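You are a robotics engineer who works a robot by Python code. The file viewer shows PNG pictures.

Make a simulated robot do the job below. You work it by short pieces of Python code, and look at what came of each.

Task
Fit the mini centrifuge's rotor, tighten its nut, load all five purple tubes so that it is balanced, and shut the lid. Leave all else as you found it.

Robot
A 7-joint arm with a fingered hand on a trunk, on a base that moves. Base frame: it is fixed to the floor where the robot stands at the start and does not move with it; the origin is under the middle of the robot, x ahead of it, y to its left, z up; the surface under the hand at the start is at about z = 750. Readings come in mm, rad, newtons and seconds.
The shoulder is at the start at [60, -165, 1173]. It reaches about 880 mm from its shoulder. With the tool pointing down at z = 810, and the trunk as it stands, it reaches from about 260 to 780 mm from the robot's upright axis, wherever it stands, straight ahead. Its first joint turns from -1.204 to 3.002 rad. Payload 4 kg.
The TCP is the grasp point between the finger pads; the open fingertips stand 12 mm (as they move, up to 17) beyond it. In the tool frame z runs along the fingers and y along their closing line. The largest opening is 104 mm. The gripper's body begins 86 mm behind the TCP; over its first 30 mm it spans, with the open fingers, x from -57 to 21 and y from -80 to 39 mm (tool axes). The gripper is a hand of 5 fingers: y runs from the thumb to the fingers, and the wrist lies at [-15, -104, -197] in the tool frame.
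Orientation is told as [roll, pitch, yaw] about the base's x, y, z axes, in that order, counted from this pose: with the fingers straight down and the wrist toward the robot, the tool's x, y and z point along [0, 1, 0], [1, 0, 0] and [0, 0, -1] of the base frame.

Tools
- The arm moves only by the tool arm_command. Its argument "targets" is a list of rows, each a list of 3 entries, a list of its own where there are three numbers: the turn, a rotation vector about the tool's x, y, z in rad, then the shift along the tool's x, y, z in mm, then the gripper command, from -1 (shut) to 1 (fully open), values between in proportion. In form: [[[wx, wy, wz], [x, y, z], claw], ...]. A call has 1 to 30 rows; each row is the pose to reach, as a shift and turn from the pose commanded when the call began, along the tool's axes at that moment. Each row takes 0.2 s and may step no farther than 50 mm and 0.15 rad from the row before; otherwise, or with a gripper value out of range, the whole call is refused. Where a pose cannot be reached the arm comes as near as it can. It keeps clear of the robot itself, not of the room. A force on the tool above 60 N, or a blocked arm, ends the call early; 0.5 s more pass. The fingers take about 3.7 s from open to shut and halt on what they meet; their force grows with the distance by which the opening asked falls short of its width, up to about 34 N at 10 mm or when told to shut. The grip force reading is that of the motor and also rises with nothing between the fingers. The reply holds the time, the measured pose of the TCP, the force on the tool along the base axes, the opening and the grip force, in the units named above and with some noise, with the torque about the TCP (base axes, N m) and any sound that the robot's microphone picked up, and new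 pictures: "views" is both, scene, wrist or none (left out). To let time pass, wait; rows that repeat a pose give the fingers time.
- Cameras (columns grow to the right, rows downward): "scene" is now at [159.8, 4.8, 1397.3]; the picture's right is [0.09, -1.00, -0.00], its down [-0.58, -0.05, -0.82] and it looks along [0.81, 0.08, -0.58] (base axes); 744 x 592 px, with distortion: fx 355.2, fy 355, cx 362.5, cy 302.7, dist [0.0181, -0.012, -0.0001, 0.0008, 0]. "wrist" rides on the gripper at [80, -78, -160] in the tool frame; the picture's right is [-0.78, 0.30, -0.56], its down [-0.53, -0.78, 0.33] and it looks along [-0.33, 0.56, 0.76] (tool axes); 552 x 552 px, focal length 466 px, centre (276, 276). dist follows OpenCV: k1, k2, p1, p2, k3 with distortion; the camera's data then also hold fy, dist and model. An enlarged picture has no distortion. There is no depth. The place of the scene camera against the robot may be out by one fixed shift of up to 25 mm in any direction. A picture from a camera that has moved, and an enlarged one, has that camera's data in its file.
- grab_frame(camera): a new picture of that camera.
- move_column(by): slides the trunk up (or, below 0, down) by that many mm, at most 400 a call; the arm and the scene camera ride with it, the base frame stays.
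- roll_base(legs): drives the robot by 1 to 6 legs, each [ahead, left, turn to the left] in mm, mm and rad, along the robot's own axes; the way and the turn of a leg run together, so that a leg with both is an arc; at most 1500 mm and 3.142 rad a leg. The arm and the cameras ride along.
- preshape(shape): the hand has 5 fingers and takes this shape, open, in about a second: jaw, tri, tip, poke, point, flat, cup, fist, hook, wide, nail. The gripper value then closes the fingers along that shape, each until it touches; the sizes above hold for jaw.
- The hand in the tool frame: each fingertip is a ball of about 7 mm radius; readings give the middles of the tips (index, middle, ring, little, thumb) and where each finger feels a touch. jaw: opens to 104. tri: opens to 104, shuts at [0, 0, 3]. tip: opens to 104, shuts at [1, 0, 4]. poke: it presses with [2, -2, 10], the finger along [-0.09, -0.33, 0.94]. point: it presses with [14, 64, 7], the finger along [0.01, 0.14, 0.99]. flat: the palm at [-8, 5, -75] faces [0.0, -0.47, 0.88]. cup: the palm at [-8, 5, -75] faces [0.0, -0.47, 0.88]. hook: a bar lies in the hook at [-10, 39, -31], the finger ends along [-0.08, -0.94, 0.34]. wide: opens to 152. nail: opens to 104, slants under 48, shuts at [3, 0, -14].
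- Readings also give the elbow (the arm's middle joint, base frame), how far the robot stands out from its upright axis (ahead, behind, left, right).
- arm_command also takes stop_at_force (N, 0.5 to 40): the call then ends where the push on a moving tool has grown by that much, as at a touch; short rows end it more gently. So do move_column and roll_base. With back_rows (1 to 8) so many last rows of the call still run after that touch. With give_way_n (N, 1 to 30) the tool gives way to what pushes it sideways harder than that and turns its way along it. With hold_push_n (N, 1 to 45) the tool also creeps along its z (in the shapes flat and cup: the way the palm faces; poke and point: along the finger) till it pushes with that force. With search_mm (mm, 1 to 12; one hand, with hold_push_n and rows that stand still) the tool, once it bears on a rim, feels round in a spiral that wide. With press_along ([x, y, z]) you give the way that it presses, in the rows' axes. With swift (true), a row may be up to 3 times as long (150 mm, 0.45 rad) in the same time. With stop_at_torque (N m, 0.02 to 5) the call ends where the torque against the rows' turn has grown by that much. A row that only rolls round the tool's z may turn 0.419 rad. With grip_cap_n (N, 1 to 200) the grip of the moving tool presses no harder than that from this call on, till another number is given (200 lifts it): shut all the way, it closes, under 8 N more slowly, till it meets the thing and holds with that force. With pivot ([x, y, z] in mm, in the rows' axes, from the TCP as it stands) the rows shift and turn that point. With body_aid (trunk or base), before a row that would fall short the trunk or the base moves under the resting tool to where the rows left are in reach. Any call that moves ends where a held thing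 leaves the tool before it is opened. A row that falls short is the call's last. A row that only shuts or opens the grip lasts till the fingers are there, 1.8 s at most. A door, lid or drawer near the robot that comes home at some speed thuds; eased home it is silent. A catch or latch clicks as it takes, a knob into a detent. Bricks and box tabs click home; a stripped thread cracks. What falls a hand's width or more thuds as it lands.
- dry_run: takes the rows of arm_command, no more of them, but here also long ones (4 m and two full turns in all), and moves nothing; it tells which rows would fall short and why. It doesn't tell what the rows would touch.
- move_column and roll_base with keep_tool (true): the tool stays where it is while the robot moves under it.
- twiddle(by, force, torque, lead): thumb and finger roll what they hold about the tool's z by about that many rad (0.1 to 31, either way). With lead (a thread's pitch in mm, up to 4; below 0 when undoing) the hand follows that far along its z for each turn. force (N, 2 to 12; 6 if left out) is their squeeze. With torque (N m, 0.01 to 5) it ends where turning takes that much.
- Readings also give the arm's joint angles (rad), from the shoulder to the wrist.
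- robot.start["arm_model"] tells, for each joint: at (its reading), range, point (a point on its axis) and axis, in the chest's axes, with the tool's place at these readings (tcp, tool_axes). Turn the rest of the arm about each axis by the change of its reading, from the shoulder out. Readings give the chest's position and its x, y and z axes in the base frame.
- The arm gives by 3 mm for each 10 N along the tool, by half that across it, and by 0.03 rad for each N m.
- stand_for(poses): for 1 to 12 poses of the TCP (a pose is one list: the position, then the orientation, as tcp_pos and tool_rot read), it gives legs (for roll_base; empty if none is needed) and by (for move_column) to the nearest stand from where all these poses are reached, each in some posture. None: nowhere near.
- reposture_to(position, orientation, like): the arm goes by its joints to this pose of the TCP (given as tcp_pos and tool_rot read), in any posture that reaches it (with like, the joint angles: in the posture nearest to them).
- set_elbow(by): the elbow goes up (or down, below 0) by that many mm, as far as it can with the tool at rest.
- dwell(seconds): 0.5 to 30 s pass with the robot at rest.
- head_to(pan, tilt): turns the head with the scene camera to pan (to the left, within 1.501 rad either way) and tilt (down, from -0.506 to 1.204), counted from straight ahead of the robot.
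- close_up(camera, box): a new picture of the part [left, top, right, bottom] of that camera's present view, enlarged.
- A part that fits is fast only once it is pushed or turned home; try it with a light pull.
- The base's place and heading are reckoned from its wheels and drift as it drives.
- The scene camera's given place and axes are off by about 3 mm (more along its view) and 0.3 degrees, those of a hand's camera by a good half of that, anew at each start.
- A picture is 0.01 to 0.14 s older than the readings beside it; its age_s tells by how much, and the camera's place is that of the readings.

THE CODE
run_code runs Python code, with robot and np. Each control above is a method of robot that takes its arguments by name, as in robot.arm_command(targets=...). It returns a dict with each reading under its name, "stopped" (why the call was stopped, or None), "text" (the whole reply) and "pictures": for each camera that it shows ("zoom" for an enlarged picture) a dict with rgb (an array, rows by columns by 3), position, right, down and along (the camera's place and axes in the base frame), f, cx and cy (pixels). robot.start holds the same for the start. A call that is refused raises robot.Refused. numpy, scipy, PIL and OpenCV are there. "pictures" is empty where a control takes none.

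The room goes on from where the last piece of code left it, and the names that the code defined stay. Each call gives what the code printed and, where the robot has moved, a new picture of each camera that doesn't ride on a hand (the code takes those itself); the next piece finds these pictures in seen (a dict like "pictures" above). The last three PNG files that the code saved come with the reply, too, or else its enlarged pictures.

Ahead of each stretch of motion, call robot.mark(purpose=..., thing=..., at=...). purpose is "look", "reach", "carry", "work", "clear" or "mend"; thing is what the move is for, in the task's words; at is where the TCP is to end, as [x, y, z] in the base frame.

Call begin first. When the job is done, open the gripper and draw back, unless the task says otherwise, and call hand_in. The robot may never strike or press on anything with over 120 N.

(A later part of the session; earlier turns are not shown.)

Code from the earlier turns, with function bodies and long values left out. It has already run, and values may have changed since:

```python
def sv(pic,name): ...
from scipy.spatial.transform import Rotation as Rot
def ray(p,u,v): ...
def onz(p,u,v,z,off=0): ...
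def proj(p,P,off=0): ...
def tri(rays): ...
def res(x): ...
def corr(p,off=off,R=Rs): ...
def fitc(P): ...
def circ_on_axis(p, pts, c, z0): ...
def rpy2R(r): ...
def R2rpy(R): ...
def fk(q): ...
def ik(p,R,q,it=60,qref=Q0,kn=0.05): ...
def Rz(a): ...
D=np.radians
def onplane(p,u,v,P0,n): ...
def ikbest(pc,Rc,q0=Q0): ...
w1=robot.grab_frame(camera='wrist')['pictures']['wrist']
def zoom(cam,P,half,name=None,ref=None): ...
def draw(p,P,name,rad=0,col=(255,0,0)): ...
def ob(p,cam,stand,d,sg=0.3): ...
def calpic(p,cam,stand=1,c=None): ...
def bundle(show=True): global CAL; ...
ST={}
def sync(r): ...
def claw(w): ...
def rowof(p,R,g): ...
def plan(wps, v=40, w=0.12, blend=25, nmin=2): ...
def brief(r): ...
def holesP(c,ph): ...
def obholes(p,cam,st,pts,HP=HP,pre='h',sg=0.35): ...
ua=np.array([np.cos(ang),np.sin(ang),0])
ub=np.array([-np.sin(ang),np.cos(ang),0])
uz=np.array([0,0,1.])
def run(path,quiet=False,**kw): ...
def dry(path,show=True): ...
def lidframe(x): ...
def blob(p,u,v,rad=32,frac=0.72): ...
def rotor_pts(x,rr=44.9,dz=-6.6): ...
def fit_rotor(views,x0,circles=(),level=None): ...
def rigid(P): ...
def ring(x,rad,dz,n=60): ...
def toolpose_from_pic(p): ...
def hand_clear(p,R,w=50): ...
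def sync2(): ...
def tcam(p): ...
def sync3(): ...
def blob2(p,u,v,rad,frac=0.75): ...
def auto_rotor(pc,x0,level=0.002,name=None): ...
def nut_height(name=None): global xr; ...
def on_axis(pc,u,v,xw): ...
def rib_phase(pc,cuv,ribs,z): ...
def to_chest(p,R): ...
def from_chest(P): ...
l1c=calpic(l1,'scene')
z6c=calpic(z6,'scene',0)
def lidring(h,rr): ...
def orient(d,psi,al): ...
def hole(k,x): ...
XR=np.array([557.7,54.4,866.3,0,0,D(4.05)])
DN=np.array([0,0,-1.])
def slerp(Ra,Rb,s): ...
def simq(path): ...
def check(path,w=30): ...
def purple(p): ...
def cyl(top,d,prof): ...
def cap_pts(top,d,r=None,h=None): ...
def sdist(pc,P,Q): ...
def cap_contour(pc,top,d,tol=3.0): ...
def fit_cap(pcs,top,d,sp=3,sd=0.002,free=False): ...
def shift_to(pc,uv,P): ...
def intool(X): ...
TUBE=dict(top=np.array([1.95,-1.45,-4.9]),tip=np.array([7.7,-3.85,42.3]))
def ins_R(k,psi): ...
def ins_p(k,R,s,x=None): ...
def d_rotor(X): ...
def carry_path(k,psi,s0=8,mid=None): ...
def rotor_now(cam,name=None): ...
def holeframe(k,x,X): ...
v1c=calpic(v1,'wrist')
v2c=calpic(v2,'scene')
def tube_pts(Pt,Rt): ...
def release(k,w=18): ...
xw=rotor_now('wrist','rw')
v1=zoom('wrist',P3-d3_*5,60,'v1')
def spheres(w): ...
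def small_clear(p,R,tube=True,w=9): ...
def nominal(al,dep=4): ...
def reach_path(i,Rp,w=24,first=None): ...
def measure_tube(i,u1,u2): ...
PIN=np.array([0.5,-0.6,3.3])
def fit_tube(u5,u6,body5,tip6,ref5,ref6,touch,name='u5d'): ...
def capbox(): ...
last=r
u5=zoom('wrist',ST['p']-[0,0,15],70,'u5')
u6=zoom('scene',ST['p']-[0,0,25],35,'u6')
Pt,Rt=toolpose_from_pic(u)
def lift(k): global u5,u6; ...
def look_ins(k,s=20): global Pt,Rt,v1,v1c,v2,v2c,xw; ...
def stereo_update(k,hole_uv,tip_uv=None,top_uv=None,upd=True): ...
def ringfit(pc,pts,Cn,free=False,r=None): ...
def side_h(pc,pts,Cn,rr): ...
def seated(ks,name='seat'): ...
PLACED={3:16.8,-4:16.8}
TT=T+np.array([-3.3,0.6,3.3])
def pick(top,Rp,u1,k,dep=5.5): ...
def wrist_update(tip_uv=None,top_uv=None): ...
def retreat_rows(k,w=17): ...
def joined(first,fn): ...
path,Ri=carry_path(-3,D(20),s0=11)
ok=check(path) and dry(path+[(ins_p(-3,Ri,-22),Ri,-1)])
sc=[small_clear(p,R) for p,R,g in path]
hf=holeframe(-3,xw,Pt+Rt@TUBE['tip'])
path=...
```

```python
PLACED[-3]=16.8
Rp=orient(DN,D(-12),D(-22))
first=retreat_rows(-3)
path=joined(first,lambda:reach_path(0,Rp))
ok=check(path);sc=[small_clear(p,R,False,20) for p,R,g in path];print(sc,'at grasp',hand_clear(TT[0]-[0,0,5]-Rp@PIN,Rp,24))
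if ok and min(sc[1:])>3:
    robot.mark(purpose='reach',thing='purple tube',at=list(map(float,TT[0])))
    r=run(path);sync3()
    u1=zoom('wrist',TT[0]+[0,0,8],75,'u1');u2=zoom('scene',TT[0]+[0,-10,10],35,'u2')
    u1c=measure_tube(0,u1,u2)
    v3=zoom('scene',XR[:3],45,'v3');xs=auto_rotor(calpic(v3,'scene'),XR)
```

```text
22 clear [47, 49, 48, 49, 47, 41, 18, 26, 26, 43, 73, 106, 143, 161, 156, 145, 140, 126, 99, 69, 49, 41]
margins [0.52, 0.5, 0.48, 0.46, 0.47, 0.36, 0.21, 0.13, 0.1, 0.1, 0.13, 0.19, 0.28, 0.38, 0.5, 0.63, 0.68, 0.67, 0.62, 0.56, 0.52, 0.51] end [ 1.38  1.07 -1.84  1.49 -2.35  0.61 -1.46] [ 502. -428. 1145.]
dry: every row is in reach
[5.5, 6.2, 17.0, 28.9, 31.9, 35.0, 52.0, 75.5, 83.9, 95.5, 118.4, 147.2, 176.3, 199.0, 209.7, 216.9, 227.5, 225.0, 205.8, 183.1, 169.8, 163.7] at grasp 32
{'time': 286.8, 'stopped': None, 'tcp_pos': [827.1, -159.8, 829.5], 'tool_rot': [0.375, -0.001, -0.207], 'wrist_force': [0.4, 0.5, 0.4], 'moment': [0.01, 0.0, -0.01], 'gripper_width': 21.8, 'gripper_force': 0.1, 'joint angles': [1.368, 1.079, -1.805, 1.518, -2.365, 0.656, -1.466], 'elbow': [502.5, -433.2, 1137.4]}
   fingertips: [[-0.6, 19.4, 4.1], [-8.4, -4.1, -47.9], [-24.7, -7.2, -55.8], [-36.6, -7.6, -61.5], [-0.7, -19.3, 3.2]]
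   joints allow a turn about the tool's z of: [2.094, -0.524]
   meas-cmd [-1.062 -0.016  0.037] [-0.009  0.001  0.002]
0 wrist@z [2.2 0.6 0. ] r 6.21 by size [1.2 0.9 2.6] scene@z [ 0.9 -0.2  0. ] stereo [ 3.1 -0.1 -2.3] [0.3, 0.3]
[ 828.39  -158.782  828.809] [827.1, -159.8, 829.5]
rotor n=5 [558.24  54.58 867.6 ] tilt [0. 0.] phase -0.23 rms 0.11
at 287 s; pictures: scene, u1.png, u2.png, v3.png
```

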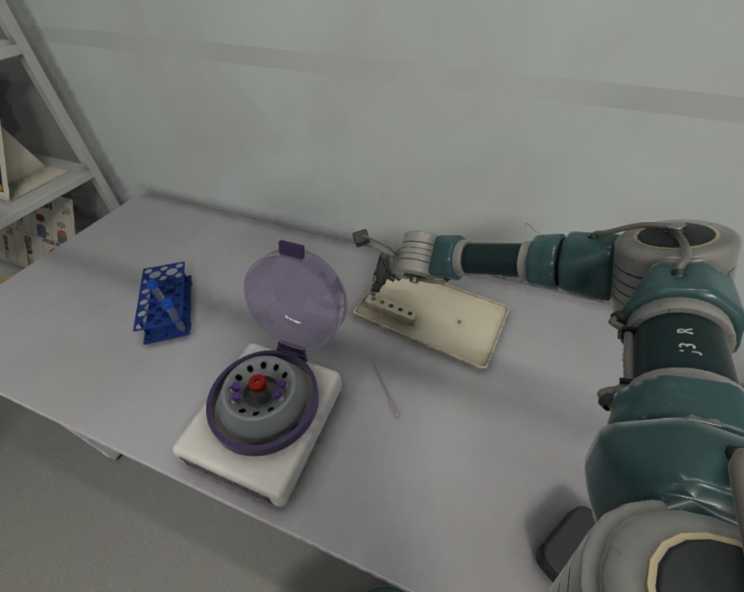

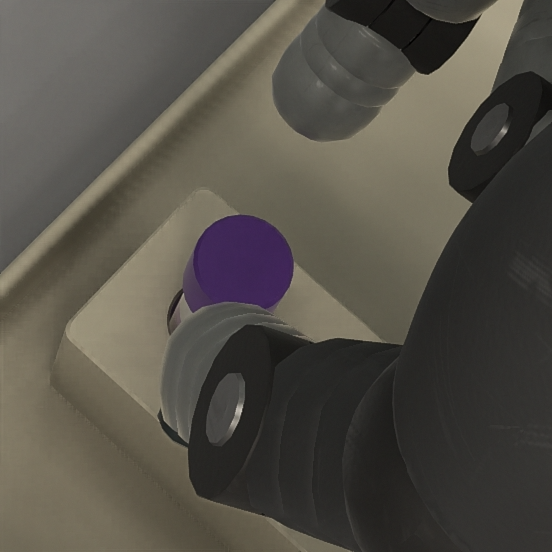

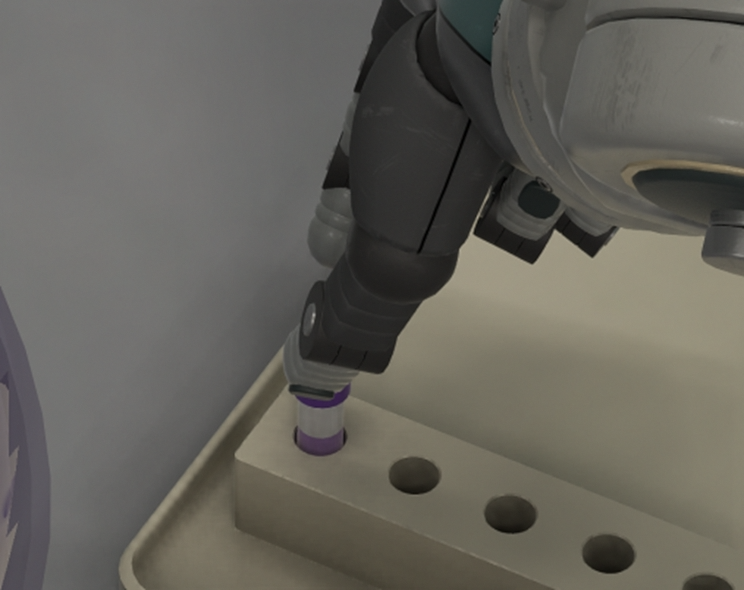

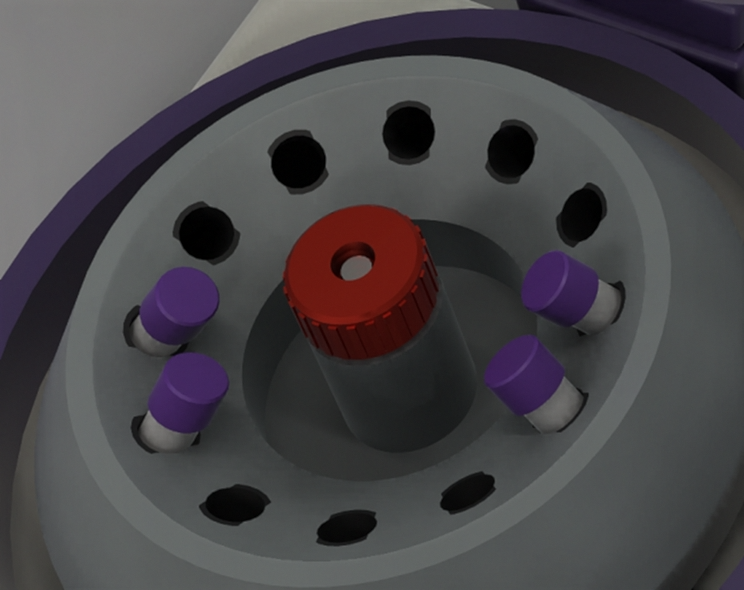

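```python
print(pick(TT[0]+[2.6,0.6,-1.2],Rp,u1,0))
```

```text
cap rel pinch [ 0.267 -1.87   0.59 ] pose err [-0.327 -0.424  0.388]
{'time': 290.0, 'stopped': None, 'tcp_pos': [829.2, -160.0, 801.2], 'tool_rot': [0.384, 0.0, -0.207], 'wrist_force': [0.1, 0.0, 0.4], 'moment': [-0.01, -0.01, -0.01], 'gripper_width': 9.1, 'gripper_force': 8.0, 'joint angles': [1.309, 1.047, -1.799, 1.457, -2.407, 0.597, -1.428], 'elbow': [502.6, -423.4, 1127.5]}
   mean force: [0.02, -0.01, 0.12]
   fingertips: [[0.6, 9.9, 3.7], [-7.7, -2.9, -55.5], [-24.4, -6.8, -61.8], [-35.5, -6.3, -67.6], [0.4, -13.2, 3.4]]
   touch: [[0.9, 6.0, 4.3], -, -, -, [0.3, -7.0, 3.7]]
   joints allow a turn about the tool's z of: [1.92, -1.745]
   meas-cmd [-1.235 -0.391  0.049] [-0.001 -0.001 -0.002]
cap top in tool [ 2.511 -0.804 -1.585] axis [-0.375  0.003  0.927]
{'time': 291.7, 'stopped': None, 'tcp_pos': [829.3, -161.0, 853.8], 'tool_rot': [0.384, 0.0, -0.207], 'wrist_force': [-0.5, 0.5, -0.5], 'moment': [0.03, 0.01, 0.01], 'gripper_width': 9.0, 'gripper_force': 8.3, 'joint angles': [1.438, 1.098, -1.827, 1.545, -2.302, 0.675, -1.508], 'elbow': [500.3, -437.5, 1153.2]}
   fingertips: [[0.6, 9.9, 3.7], [-8.0, -1.9, -58.8], [-24.9, -4.8, -66.1], [-37.6, -4.8, -70.2], [0.4, -13.2, 3.4]]
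   touch: [[1.0, 5.9, 3.4], -, -, -, [0.0, -6.8, 3.0]]
   joints allow a turn about the tool's z of: [2.094, -0.524]
   meas-cmd [-0.945 -1.503 -0.569] [-0.    -0.001 -0.001]
True
at 292 s; pictures: scene, u3.png, u5.png, u6.png
```

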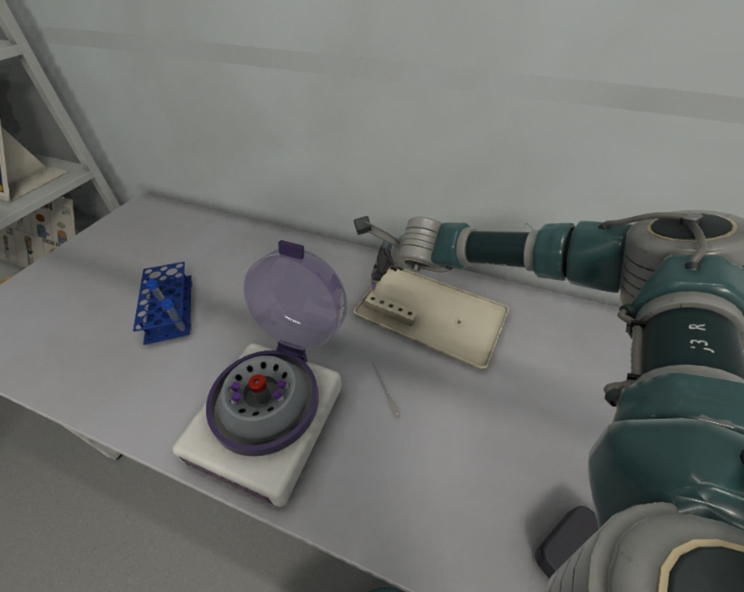

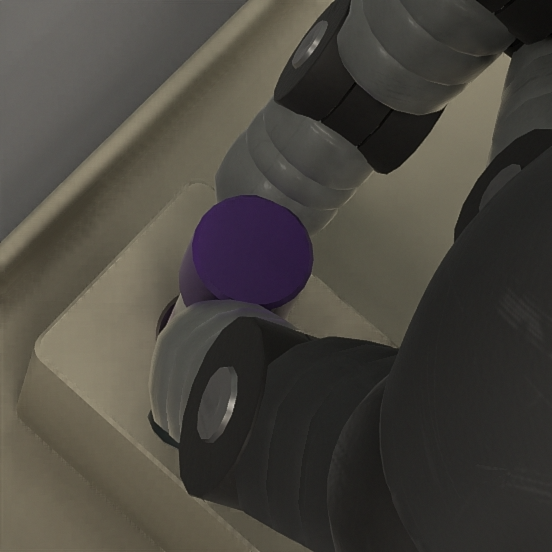

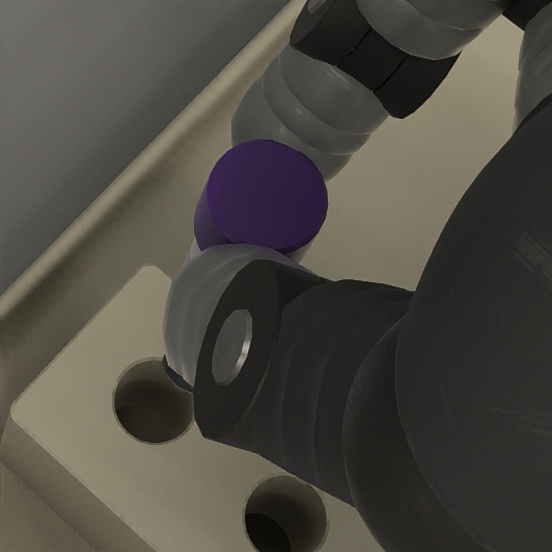

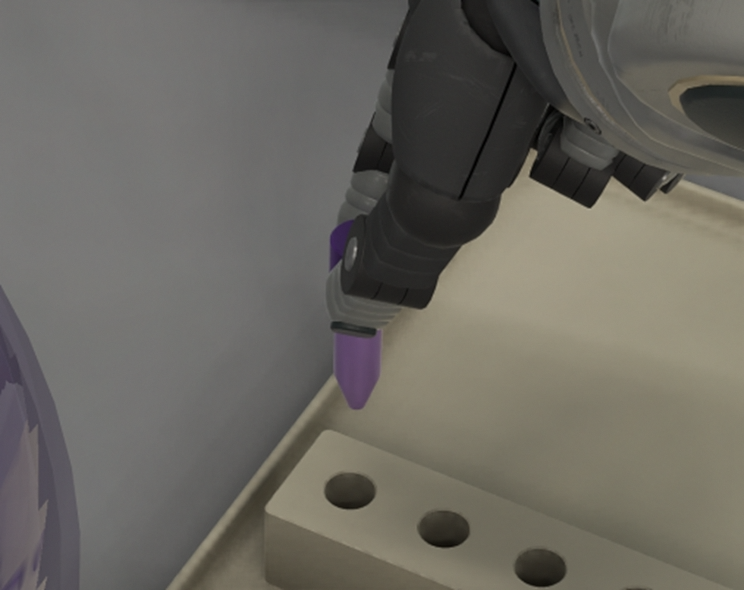

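```python
fit_tube(u5,u6,[(183,266),(194,240)],(357,402),(156,400),(350,490.5),np.array([0.55,-0.8,3.6]))
for ps in (55,62,70,80):
    R=ins_R(0,D(ps));m=ikbest(*to_chest(ins_p(0,R,-15),R),q0=np.array(last['joint angles']))
    print('psi',ps,'ik %.2f'%m[0],[small_clear(ins_p(0,R,s),R,False) for s in (8,4,0,-4,-8,-12)],[(s,small_clear(ins_p(0,R,s),R,False),small_clear(ins_p(0,R,s),R,False,17)) for s in (-16,-20,-24)])
    path,Ri=carry_path(0,D(ps),s0=11,mid=rpy2R([0,0.08,0.45]));ok=check(path) and dry(path+[(ins_p(0,Ri,-25),Ri,-1)]);print([small_clear(p,R) for p,R,g in path][-6:])
```

```text
ref [ 829.729 -157.864  778.571] [0.2, 0.2]
shift [-0.008  0.493 -0.054]
{'top': array([ 2.789, -0.877, -1.85 ]), 'tip': array([-15.018,  -2.375,  42.376])} world axis [-0.032  0.009 -0.999] res [ 0.1  0.5 -1.1 -0.6  0.1 -0.5 -0.4  0.1]
psi 55 ik 0.21 [7.6, 4.6, 2.2, 1.0, 1.5, 3.3] [(-16, 3.9, 4.8), (-20, 5.6, 6.4), (-24, 7.3, 8.2)]
21 clear [60, 72, 96, 124, 150, 164, 173, 160, 124, 89, 59, 39, 32, 22, 35, 53, 64, 67, 63, 62, 58]
margins [0.57, 0.57, 0.59, 0.62, 0.65, 0.59, 0.48, 0.37, 0.28, 0.19, 0.13, 0.08, 0.05, 0.03, 0.05, 0.08, 0.12, 0.17, 0.14, 0.08, 0.04] end [ 1.4   0.95 -1.8   2.24 -2.82  0.78 -2.07] [ 525. -394. 1139.]
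dry: every row is in reach
dry: every row is in reach
[34.4, 26.3, 28.2, 21.3, 14.7, 6.7]
psi 62 ik 0.21 [8.3, 5.4, 3.2, 2.1, 2.6, 4.4] [(-16, 5.5, 6.6), (-20, 7.0, 8.2), (-24, 9.0, 8.7)]
22 clear [60, 71, 94, 121, 147, 163, 171, 166, 134, 99, 68, 43, 35, 25, 26, 46, 59, 64, 63, 61, 61, 57]
margins [0.57, 0.57, 0.59, 0.61, 0.65, 0.6, 0.5, 0.4, 0.3, 0.22, 0.15, 0.09, 0.06, 0.04, 0.05, 0.07, 0.11, 0.16, 0.21, 0.26, 0.24, 0.19] end [ 1.45  0.94 -1.81  2.21 -2.67  0.73 -2.25] [ 528. -391. 1148.]
dry: every row is in reach
dry: every row is in reach
[29.6, 25.7, 27.2, 21.0, 14.5, 6.7]
psi 70 ik 0.39 [9.1, 6.4, 4.4, 3.4, 3.8, 5.4] [(-16, 7.2, 8.3), (-20, 8.5, 9.9), (-24, 9.6, 8.7)]
22 clear [60, 72, 95, 123, 149, 164, 172, 161, 126, 91, 61, 39, 31, 20, 35, 52, 60, 63, 59, 60, 62, 59]
margins [0.57, 0.57, 0.59, 0.62, 0.65, 0.59, 0.48, 0.38, 0.28, 0.2, 0.13, 0.09, 0.06, 0.05, 0.06, 0.1, 0.14, 0.19, 0.25, 0.3, 0.33, 0.34] end [ 1.5   0.92 -1.83  2.17 -2.48  0.68 -2.46] [ 531. -386. 1158.]
dry: every row is in reach
dry: every row is in reach
[28.3, 25.7, 27.1, 21.4, 14.6, 6.7]
psi 80 ik 0.20 [10.2, 7.6, 5.8, 4.9, 5.2, 6.7] [(-16, 8.8, 10.0), (-20, 10.3, 12.0), (-24, 9.6, 8.7)]
23 clear [60, 72, 94, 122, 148, 163, 172, 165, 131, 97, 66, 41, 33, 20, 31, 49, 57, 61, 58, 56, 61, 65, 64]
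margins [0.57, 0.57, 0.59, 0.61, 0.65, 0.6, 0.49, 0.39, 0.29, 0.21, 0.14, 0.1, 0.07, 0.06, 0.07, 0.11, 0.15, 0.2, 0.25, 0.3, 0.26, 0.26, 0.28] end [ 1.55  0.9  -1.85  2.12 -2.24  0.66 -2.73] [ 536. -377. 1170.]
dry: every row is in reach
dry: every row is in reach
[26.9, 26.4, 26.6, 21.4, 14.5, 6.7]
at 292 s; pictures: scene, u5d.png, u6d.png
```

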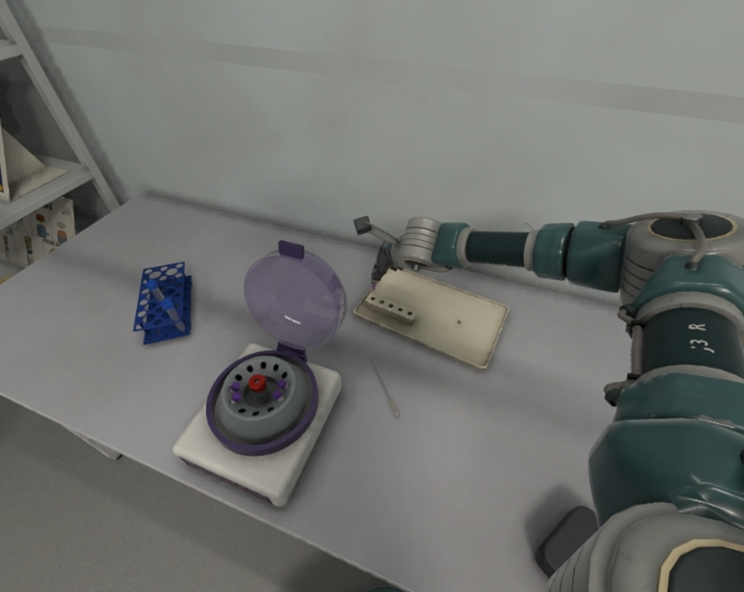

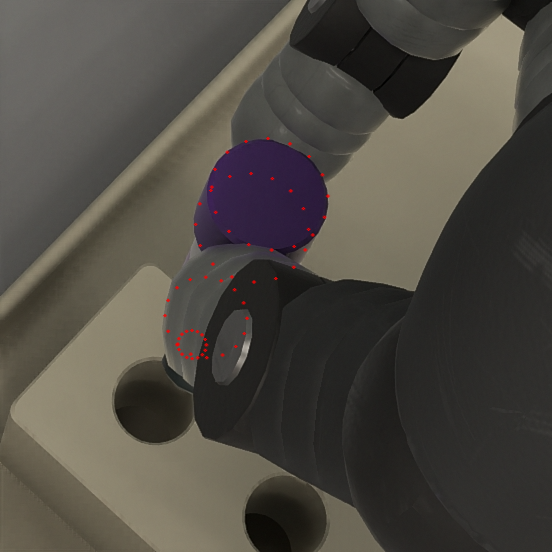

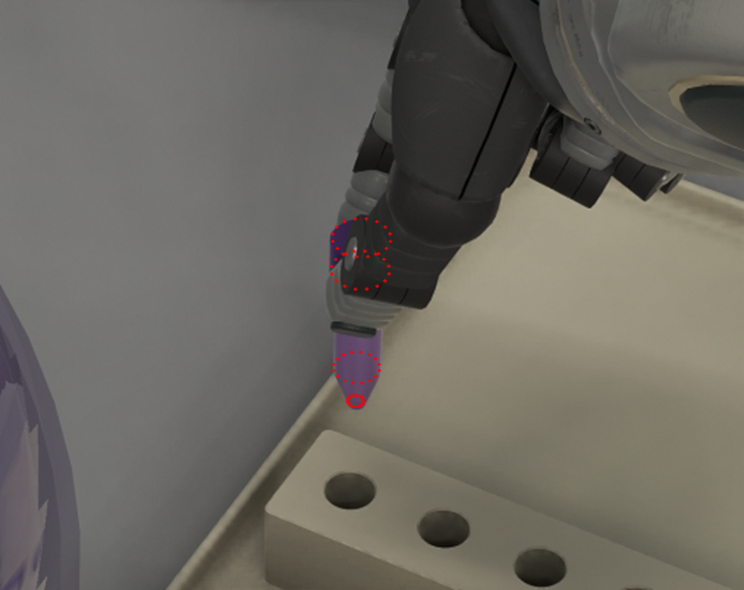

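```python
path,Ri=carry_path(0,D(72),s0=11,mid=rpy2R([0,0.08,0.45]));ok=check(path) and dry(path+[(ins_p(0,Ri,-25),Ri,-1)])
if ok:
    r=run(path);look_ins(0)
```

```text
22 clear [60, 72, 96, 124, 150, 164, 173, 160, 124, 89, 59, 39, 31, 19, 38, 53, 60, 62, 58, 60, 62, 60]
margins [0.57, 0.57, 0.59, 0.62, 0.65, 0.59, 0.48, 0.37, 0.28, 0.19, 0.13, 0.08, 0.06, 0.05, 0.07, 0.11, 0.15, 0.2, 0.26, 0.31, 0.34, 0.35] end [ 1.51  0.92 -1.83  2.16 -2.43  0.68 -2.51] [ 532. -384. 1161.]
dry: every row is in reach
dry: every row is in reach
{'time': 296.5, 'stopped': None, 'tcp_pos': [572.8, 55.6, 907.3], 'tool_rot': [-0.213, -0.179, 1.378], 'wrist_force': [-0.4, -0.8, 0.2], 'moment': [0.0, 0.02, -0.01], 'gripper_width': 8.4, 'gripper_force': 7.7, 'joint angles': [1.503, 0.918, -1.82, 2.171, -2.442, 0.688, -2.506], 'elbow': [531.8, -385.2, 1159.5]}
   fingertips: [[1.2, 11.1, 3.7], [-8.0, -1.9, -58.8], [-24.7, -3.7, -65.0], [-37.6, -4.8, -70.2], [0.9, -11.4, 3.0]]
   touch: [[1.6, 6.0, 4.6], -, -, -, [0.7, -8.2, 3.3]]
   joints allow a turn about the tool's z of: [6.283, -0.349]
   meas-cmd [0.599 0.901 0.559] [0.007 0.001 0.005]
rotor n=2 [558.34  56.31 865.51] tilt [0. 0.] phase -0.13 rms 0.19
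model tip/top (out,tang,s) [-0.27 -0.07 12.95] [-0.3  -0.43 60.65]
at 297 s; pictures: scene, rw.png, v1.png, v2.png
```

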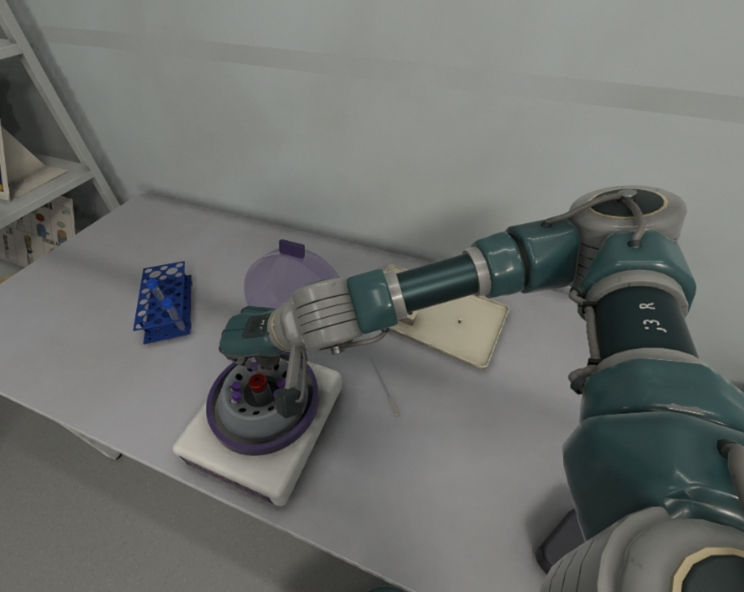

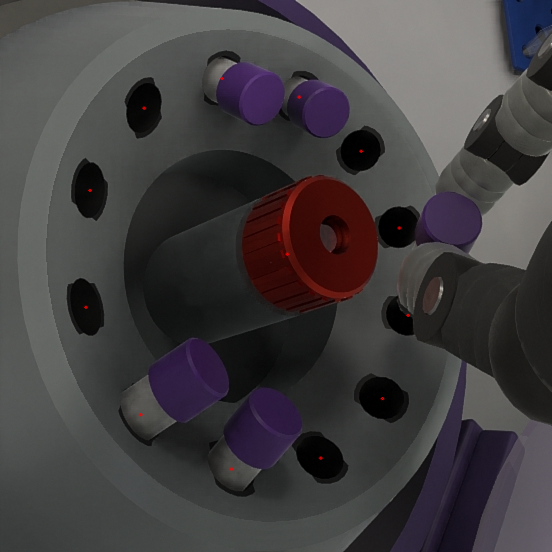

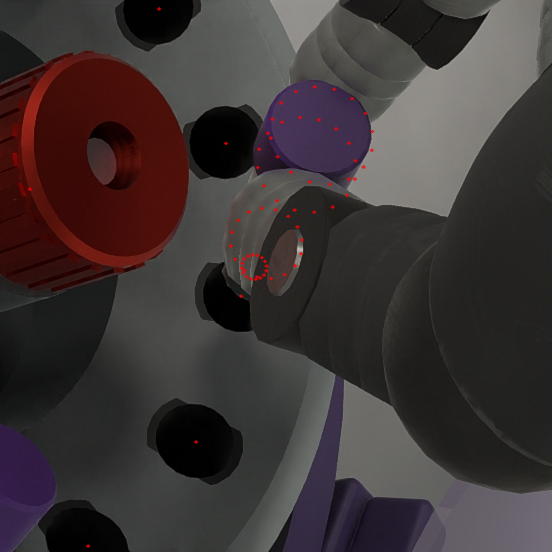

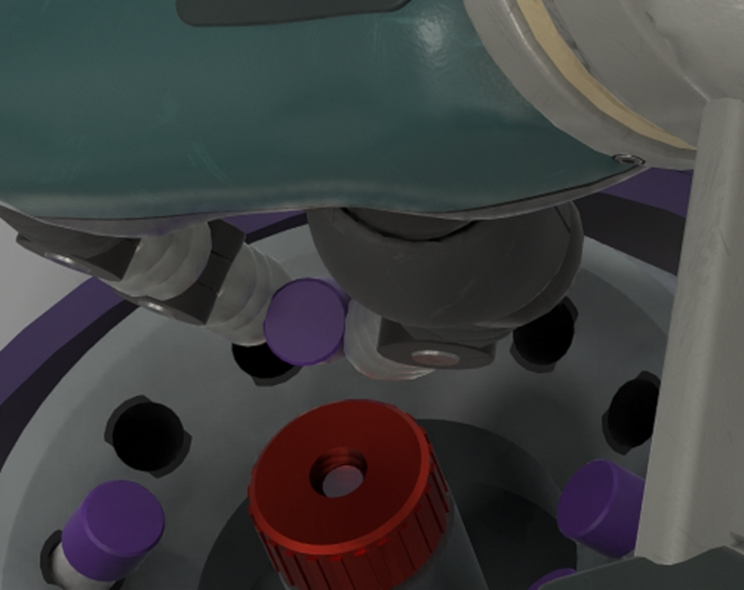

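```python
zr=zoom('wrist',XR[:3]-[0,0,6],140)
pts=[blob(zr,*q,rad=36) for q in [(144,108),(89,189),(86,307),(361,150),(382,397)]];print(np.array(pts))
xw2=fit_rotor([(calpic(zr,'wrist'),pts,.2)],xw[:3],level=0.003);xw2[5]=(xw2[5]+D(15))%D(30)-D(15);xw=xw2
q=shift_to(v2c,(148,436),hole(2,xw)[0])
old=TUBE['top'].copy();wrist_update(None,(321,127));print('moved',TUBE['top']-old)
top=Pt+Rt@TUBE['top'];ax=Rt@(TUBE['tip']-old);ax/=np.linalg.norm(ax)
dw=top-v1c['position'];dw/=np.linalg.norm(dw);X,e=tri([(v1c['position'],dw),ray(q,304,322)]);print('model top',holeframe(0,xw,top),'+3.7',holeframe(0,xw,top+3.7*dw),'stereo',holeframe(0,xw,X),e,np.degrees(np.arccos(dw@ray(q,304,322)[1])))
for pcs in ([v1c],[q],[v1c,q]):
    tp=fit_cap(pcs,X,ax,sp=2,sd=0.15);print(holeframe(0,xw,tp[0]),holeframe(0,xw,tp[0]+48.4*tp[1]))
print('rigid',holeframe(0,xw,X+48.4*ax))
tp5=fit_cap([tcam(u5)],old,Rt.T@ax,sp=1,sd=0.15);tp1=fit_cap([tcam(v1)],old,Rt.T@ax,sp=1,sd=0.15);print(Rt.T@ax,tp5[1],tp1[1])
```

```text
[[143.8 107.7]
 [ 89.5 189.9]
 [ 85.7 307.3]
 [360.2 150.6]
 [381.9 398.1]]
rotor [558.36  56.31 865.47] tilt [-0.     0.001] phase 29.93 rms 0.2
shift [-1.342  0.958 -0.489]
moved [ 0.513  0.529 -0.163]
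model top [-0.55  0.16 61.07] +3.7 [ 0.05  1.71 57.77] stereo [-0.15  1.54 58.37] [0.1, 0.1] 14.85882648220322
[-0.75  0.21 61.64] [-0.31 -1.74 13.28]
[-1.01  1.56 58.53] [ 4.19 11.16 11.38]
[-0.38  2.19 60.61] [-0.46 -9.13 13.55]
rigid [-0.11  1.87  9.97]
[-0.373 -0.031  0.927] [-0.382 -0.027  0.924] [-0.39  -0.056  0.919]
at 297 s; pictures: 559_zoom.png
```

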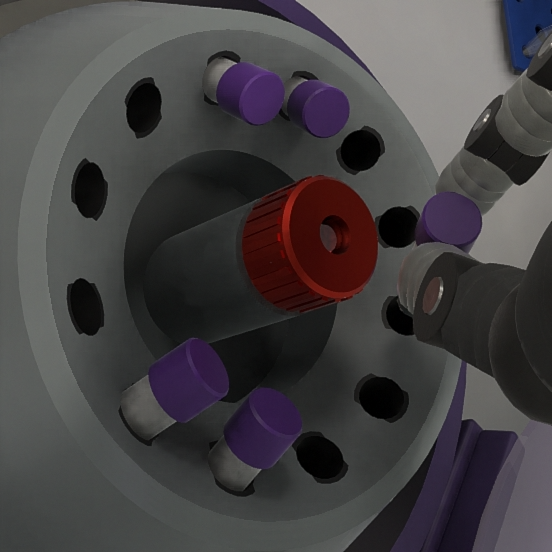

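```python
P,d=hole(0,xw);tg=np.cross(uz,d);tg/=np.linalg.norm(tg)
TUBE['top']=Rt.T@(X-Pt);TUBE['tip']=Rt.T@(X+48.4*ax-0.7*tg-Pt)
ST['p']=Pt.copy();ST['R']=Rot.from_matrix(Rt).as_matrix();Rk=ST['R'].copy()
path=[(ins_p(0,Rk,s,xw),Rk,-1) for s in (7,3,-1,-4,-6.5,-9,-12,-16,-20,-23,-25)]
if dry(path): r=run(path,stop_at_force=3)
look_ins(0,12)
```

```text
dry: every row is in reach
{'time': 299.2, 'stopped': None, 'tcp_pos': [591.6, 53.2, 878.7], 'tool_rot': [-0.216, -0.181, 1.377], 'wrist_force': [0.5, -0.7, -0.8], 'moment': [0.02, 0.03, 0.03], 'gripper_width': 7.4, 'gripper_force': 8.3, 'joint angles': [1.45, 0.908, -1.838, 2.082, -2.471, 0.611, -2.536], 'elbow': [533.0, -384.0, 1143.8]}
   fingertips: [[1.2, 11.1, 3.7], [-8.0, -1.9, -58.8], [-24.7, -3.7, -65.0], [-37.6, -4.8, -70.2], [0.4, -12.3, 2.8]]
   touch: [[0.8, 6.2, 4.3], -, -, -, [-0.3, -6.8, 2.7]]
   joints allow a turn about the tool's z of: [0.524, -0.349]
   meas-cmd [-0.02  -1.915 -0.092] [ 0.001 -0.002 -0.   ]
rotor n=2 [559.46  56.15 866.63] tilt [-0.  0.] phase -0.97 rms 0.22
model tip/top (out,tang,s) [ -0.43   0.56 -24.86] [-0.51  0.54 23.54]
at 299 s; pictures: scene, rw.png, v1.png, v2.png
```

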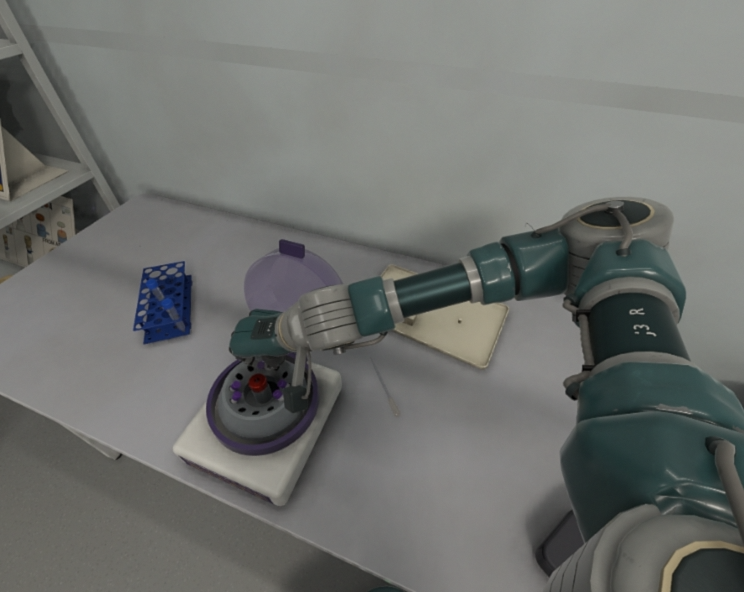

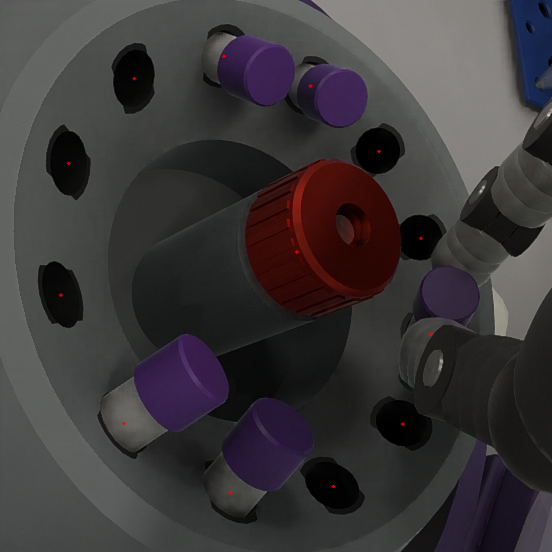

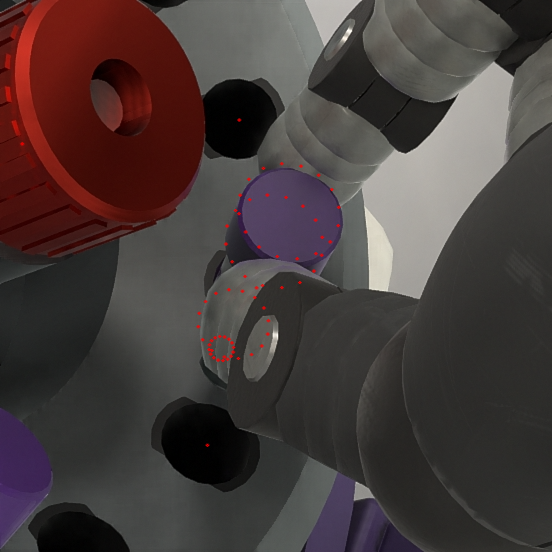

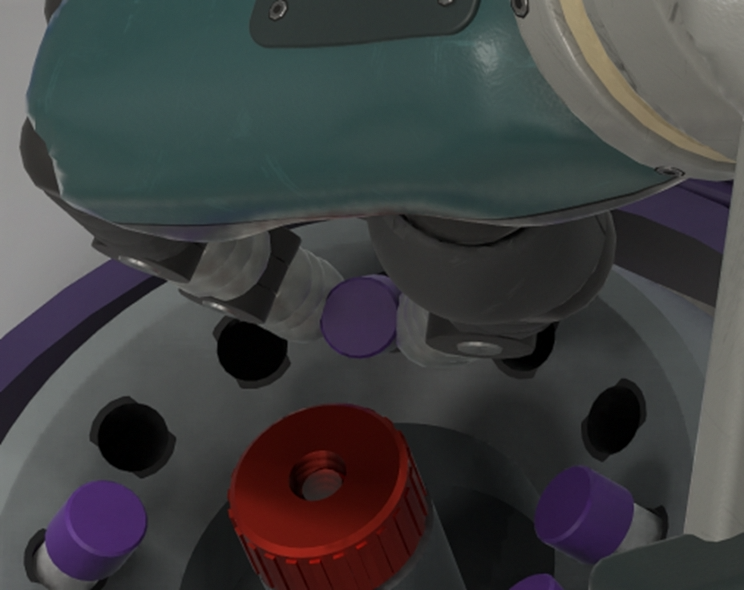

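```python
P,d=hole(0,XR);p0=ST['p'].copy();R=ST['R']
robot.mark(purpose='clear',thing='purple tube',at=list(map(float,p0-d*22+[0,0,40])))
r=run([(p0,R,claw(17))]+[(p0-d*a+[0,0,b],R,claw(17)) for a,b in ((3,1),(9,7),(16,19),(20,32),(22,40))]);sync3()
PLACED[0]=16.8;XR[5]=D(-1)
seated([0,3,4,-4,-3])
```

```text
{'time': 301.7, 'stopped': None, 'tcp_pos': [578.9, 54.9, 937.2], 'tool_rot': [-0.216, -0.181, 1.377], 'wrist_force': [-0.9, -0.7, 0.8], 'moment': [0.04, 0.0, 0.01], 'gripper_width': 15.4, 'gripper_force': 0.1, 'joint angles': [1.59, 0.93, -1.826, 2.173, -2.325, 0.688, -2.56], 'elbow': [531.5, -386.6, 1183.3]}
   fingertips: [[1.6, 15.8, 5.7], [-9.2, -4.2, -47.1], [-25.5, -6.8, -56.3], [-35.8, -8.1, -62.3], [0.6, -16.4, 2.4]]
   joints allow a turn about the tool's z of: [5.934, -0.175]
   meas-cmd [-0.409  0.938 -0.084] [ 0.001 -0.     0.   ]
rotor n=3 [558.15  55.96 866.25] tilt [0. 0.] phase -0.99 rms 0.15
  hole 0 top at s=16.5 miss 0.4 view angle 19
  hole 3 top at s=16.0 miss 0.8 view angle 26
  hole 4 top at s=19.4 miss 0.0 view angle 39
  hole -4 top at s=17.0 miss 0.0 view angle 61
  hole -3 top at s=16.9 miss 0.2 view angle 55
rotor n=2 [558.53  54.57 866.99] tilt [ 0. -0.] phase -1.15 rms 0.09
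  hole 0 top at s=17.0 miss 0.4 view angle 14
  hole 3 top at s=16.7 miss 0.6 view angle 32
  hole 4 top at s=18.3 miss 0.2 view angle 46
  hole -4 top at s=16.7 miss 0.4 view angle 63
  hole -3 not seen
at 302 s; pictures: scene, seatw.png, seats.png
```

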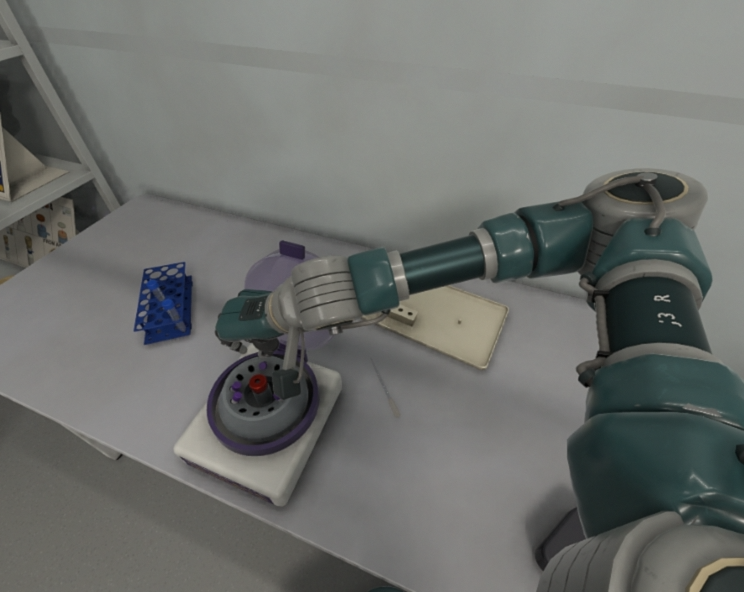

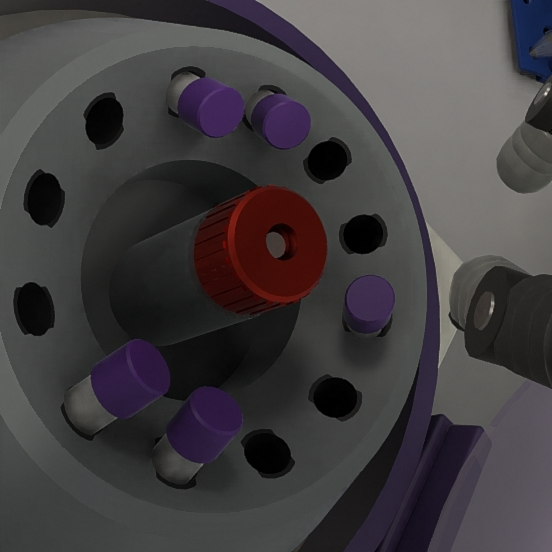

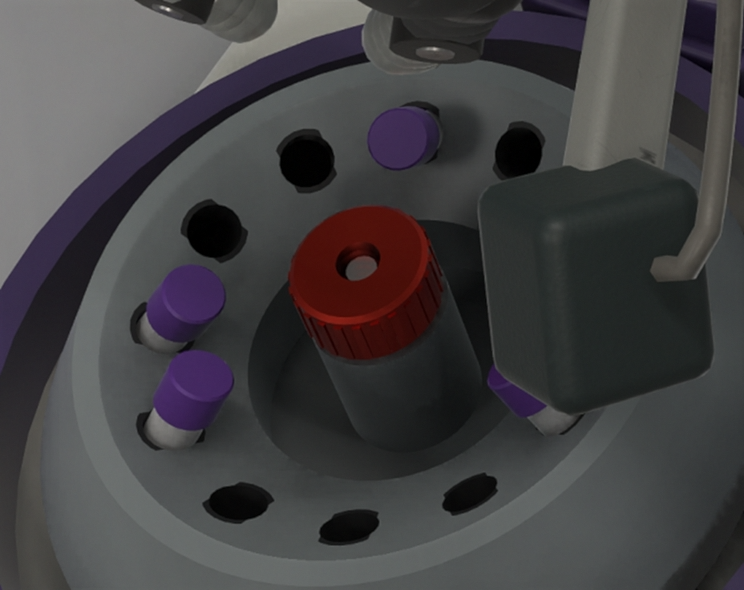

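```python
zs=calpic(zoom('scene',XR[:3],45),'scene')
xs=fit_rotor([(zs,[(306,160),(215,230),(237,502),(349,526),(470,494),(519,152)],.2)],XR[:3],level=0.002);xs[5]=(xs[5]+D(15))%D(30)-D(15)
for k,uv in ((4,(201,377)),(3,(194,293)),(0,(399.5,139))):
    Pk,dk=hole(k,xs);X,e=tri([ray(zs,*uv),(Pk,dk)]);print(k,round(-(X-Pk)@dk,1),e)
tb1=zoom('scene',[697,-11,1040],25,'tb1')
hg=zoom('scene',[650,10,840],30,'hg')
cor={'TL':((294,22),(370,42)),'TR':((412,49),(470,71)),'BL':((295,84),(363,92)),'BR':((404,109),(457,121))}
SP=XR[:2].copy()
def ab(X):return np.array([(X[:2]-SP)@ua[:2],(X[:2]-SP)@ub[:2],X[2]]).round(1)
for n,(a,b) in cor.items():
    X,e=tri([ray(l1c,*a),ray(z6c,*b)]);print(n,X,ab(X),e)
for n,uv in (('w1 a',(120,58)),('w1 b',(139,37)),('w1 c',(108,50))):
    for b in (-20,):print(n,ab(onplane(calpic(w1,'wrist'),*uv,np.r_[SP,0]+b*ub,ub)))
```

```text
rotor [558.19  54.27 868.2 ] tilt [0.    0.001] phase 28.87 rms 0.6
4 15.3 [0.4, 0.4]
3 16.4 [0.2, 0.2]
0 15.1 [0.5, 0.5]
TL [ 718.296    8.004 1042.048] [ 165.2   25.3 1042. ] [0.2, 0.2]
TR [ 703.199  -33.219 1040.208] [ 168.8  -18.4 1040.2] [0.1, 0.1]
BL [ 706.712    9.708 1024.409] [ 154.    22.  1024.4] [0.0, 0.0]
BR [ 691.592  -29.047 1023.402] [ 156.5  -19.5 1023.4] [0.2, 0.2]
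w1 a [ 162.7  -20.  1021.9]
w1 b [ 167.8  -20.  1039.6]
w1 c [ 154.7  -20.  1026.3]
at 302 s; pictures: tb1.png, hg.png
```

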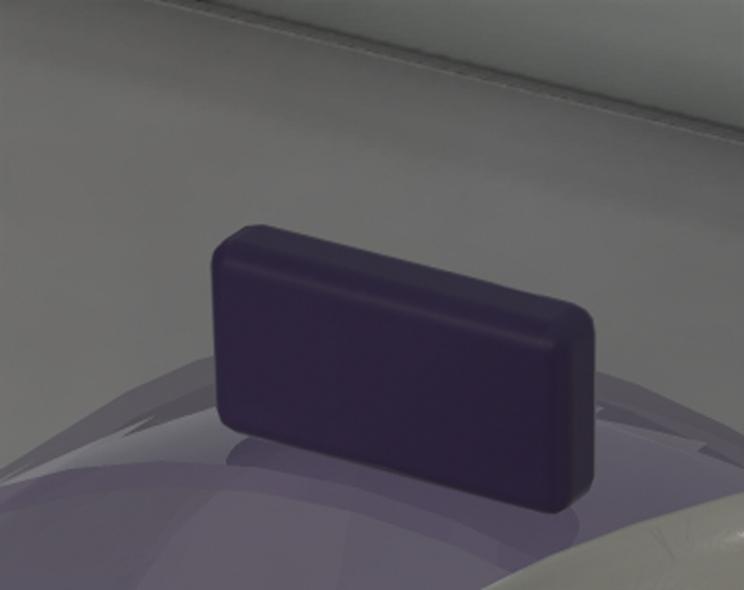

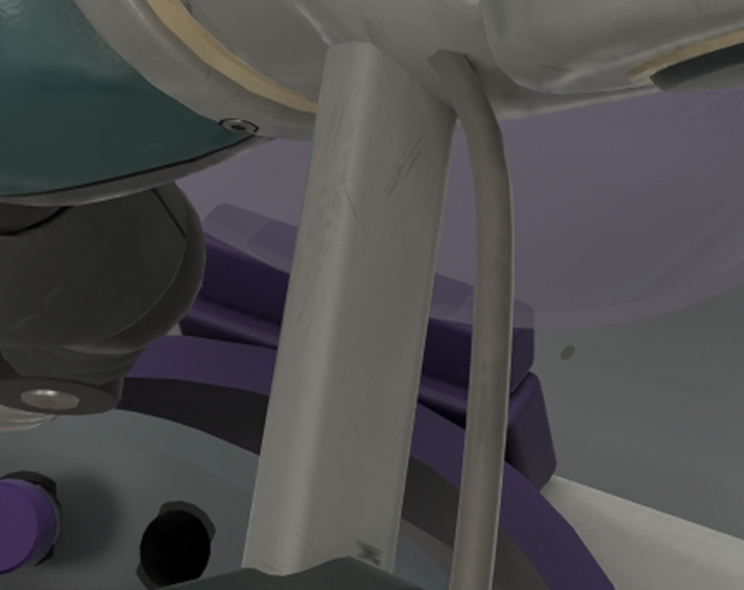

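```python
HG=np.r_[SP,840.8]+100.7*ua
def lidax(th):return -np.cos(th)*ua+np.sin(th)*uz,np.sin(th)*ua+np.cos(th)*uz
def Rlid(lam,pit=0):
    z=np.sin(lam)*ua-np.cos(lam)*uz;R=np.c_[np.cross(ub,z),ub,z]
    return R@Rot.from_euler('x',pit).as_matrix()
PINL=np.array([0.3,0,3.3])
def arc(th,l=204,h=8):
    u,n=lidax(th);return HG+l*u+h*n
for l0,l1_,pit in ((0,42,0),(15,42,0),(25,45,0)):
    R=Rlid(D(l0),pit);pre=arc(D(105.4))-R[:,2]*32-R@PINL
    path=plan([([600,40,1030],slerp(ST['R'],R,0.6),claw(50)),(pre+[-25,10,8],R,claw(62)),(pre,R,claw(62))],v=36,blend=25)
    ths=np.linspace(105.4,0,15);full=path+[(arc(D(t_))-Rlid(D(l0+(l1_-l0)*(1-t_/105.4)),pit)@PINL,Rlid(D(l0+(l1_-l0)*(1-t_/105.4)),pit),-1) for t_ in ths]
    print(l0,l1_,[hand_clear(p,R,62) for p,R,g in path]);simq(path);simq(full);dry(full)
```

```text
0 42 [57, 51, 52, 50, 41, 30, 10, 10, 7]
margins [0.35, 0.36, 0.32, 0.26, 0.15, 0.05, 0.0, 0.0, 0.0] end [ 1.76  0.95 -1.56  1.67 -1.45  1.07 -3.  ] [ 525. -394. 1220.]
margins [0.35, 0.36, 0.32, 0.26, 0.15, 0.05, 0.0, 0.0, 0.0, 0.0, 0.0, 0.12, 0.24, 0.37, 0.35, 0.29, 0.24, 0.21, 0.19, 0.19, 0.21, 0.24, 0.19, 0.12] end [ 1.47  0.12 -2.1   2.17 -2.74  1.76 -1.89] [ 545. -121. 1134.]
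dry: would fall short: row 7, 8, 9, 10 (row 7: joint 7 at its end (1 is at the shoulder); short by 5.0 mm and 0.0 rad; another posture of the arm reaches the last pose; with body_aid the robot looks for a place from which the rows are in reach)
15 42 [57, 54, 59, 61, 55, 36, 16, 11, 5]
margins [0.34, 0.34, 0.35, 0.37, 0.3, 0.22, 0.15, 0.08, 0.05] end [ 1.92  0.94 -1.77  1.86 -1.72  1.01 -2.95] [ 519. -394. 1251.]
margins [0.34, 0.34, 0.35, 0.37, 0.3, 0.22, 0.15, 0.08, 0.05, 0.05, 0.17, 0.28, 0.39, 0.35, 0.29, 0.25, 0.21, 0.19, 0.19, 0.19, 0.22, 0.25, 0.24, 0.19] end [ 1.55  0.06 -2.17  2.17 -2.67  1.72 -1.8 ] [ 541. -104. 1161.]
dry: every row is in reach
25 45 [57, 56, 67, 64, 46, 23, 13, 5]
margins [0.34, 0.32, 0.32, 0.35, 0.34, 0.27, 0.21, 0.18] end [ 1.93  0.92 -1.78  1.97 -1.95  1.06 -2.83] [ 522. -388. 1253.]
margins [0.34, 0.32, 0.32, 0.35, 0.34, 0.27, 0.21, 0.18, 0.18, 0.27, 0.36, 0.36, 0.3, 0.26, 0.22, 0.2, 0.19, 0.19, 0.2, 0.23, 0.26, 0.22, 0.16] end [ 1.52  0.05 -2.17  2.15 -2.7   1.78 -1.83] [ 538.  -99. 1150.]
dry: every row is in reach
at 302 s; pictures: scene
```

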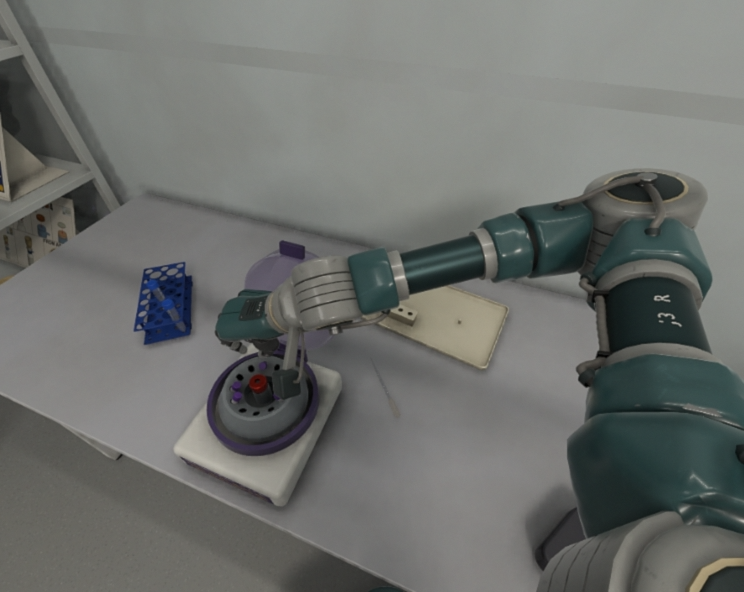

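```python
R=Rlid(D(24));G=arc(D(105.4));pre=G-R[:,2]*38-R@PINL
path=plan([([600,40,1030],slerp(ST['R'],R,0.6),claw(50)),(pre+[-25,10,6],R,claw(62)),(pre,R,claw(62))],v=30,blend=25)
print([hand_clear(p,R_,62) for p,R_,g in path])
robot.mark(purpose='reach',thing='lid',at=list(map(float,G)))
if dry(path): r=run(path)
wL=sync3();sv(wL,'wL.png')
tb2=zoom('wrist',G+[0,0,5],110,'tb2');tb3=zoom('scene',G+[0,0,10],45,'tb3')
```

```text
[58, 56, 59, 68, 65, 53, 36, 22, 16, 11]
dry: every row is in reach
{'time': 304.0, 'stopped': None, 'tcp_pos': [691.0, -9.9, 1073.7], 'tool_rot': [-0.42, 0.001, 1.137], 'wrist_force': [-0.5, 0.8, -0.1], 'moment': [0.0, 0.02, 0.0], 'gripper_width': 60.7, 'gripper_force': 0.0, 'joint angles': [1.929, 0.916, -1.761, 1.97, -1.929, 1.08, -2.829], 'elbow': [520.6, -389.0, 1254.0]}
   fingertips: [[0.3, 37.3, 3.8], [-9.2, -4.2, -47.1], [-25.5, -6.8, -56.3], [-35.8, -8.1, -62.3], [0.4, -38.6, 3.1]]
   joints allow a turn about the tool's z of: [5.934, 0.0]
   meas-cmd [ 0.708 -2.934  0.498] [-0.001 -0.001 -0.001]
at 304 s; pictures: scene, wL.png, tb2.png, tb3.png
```

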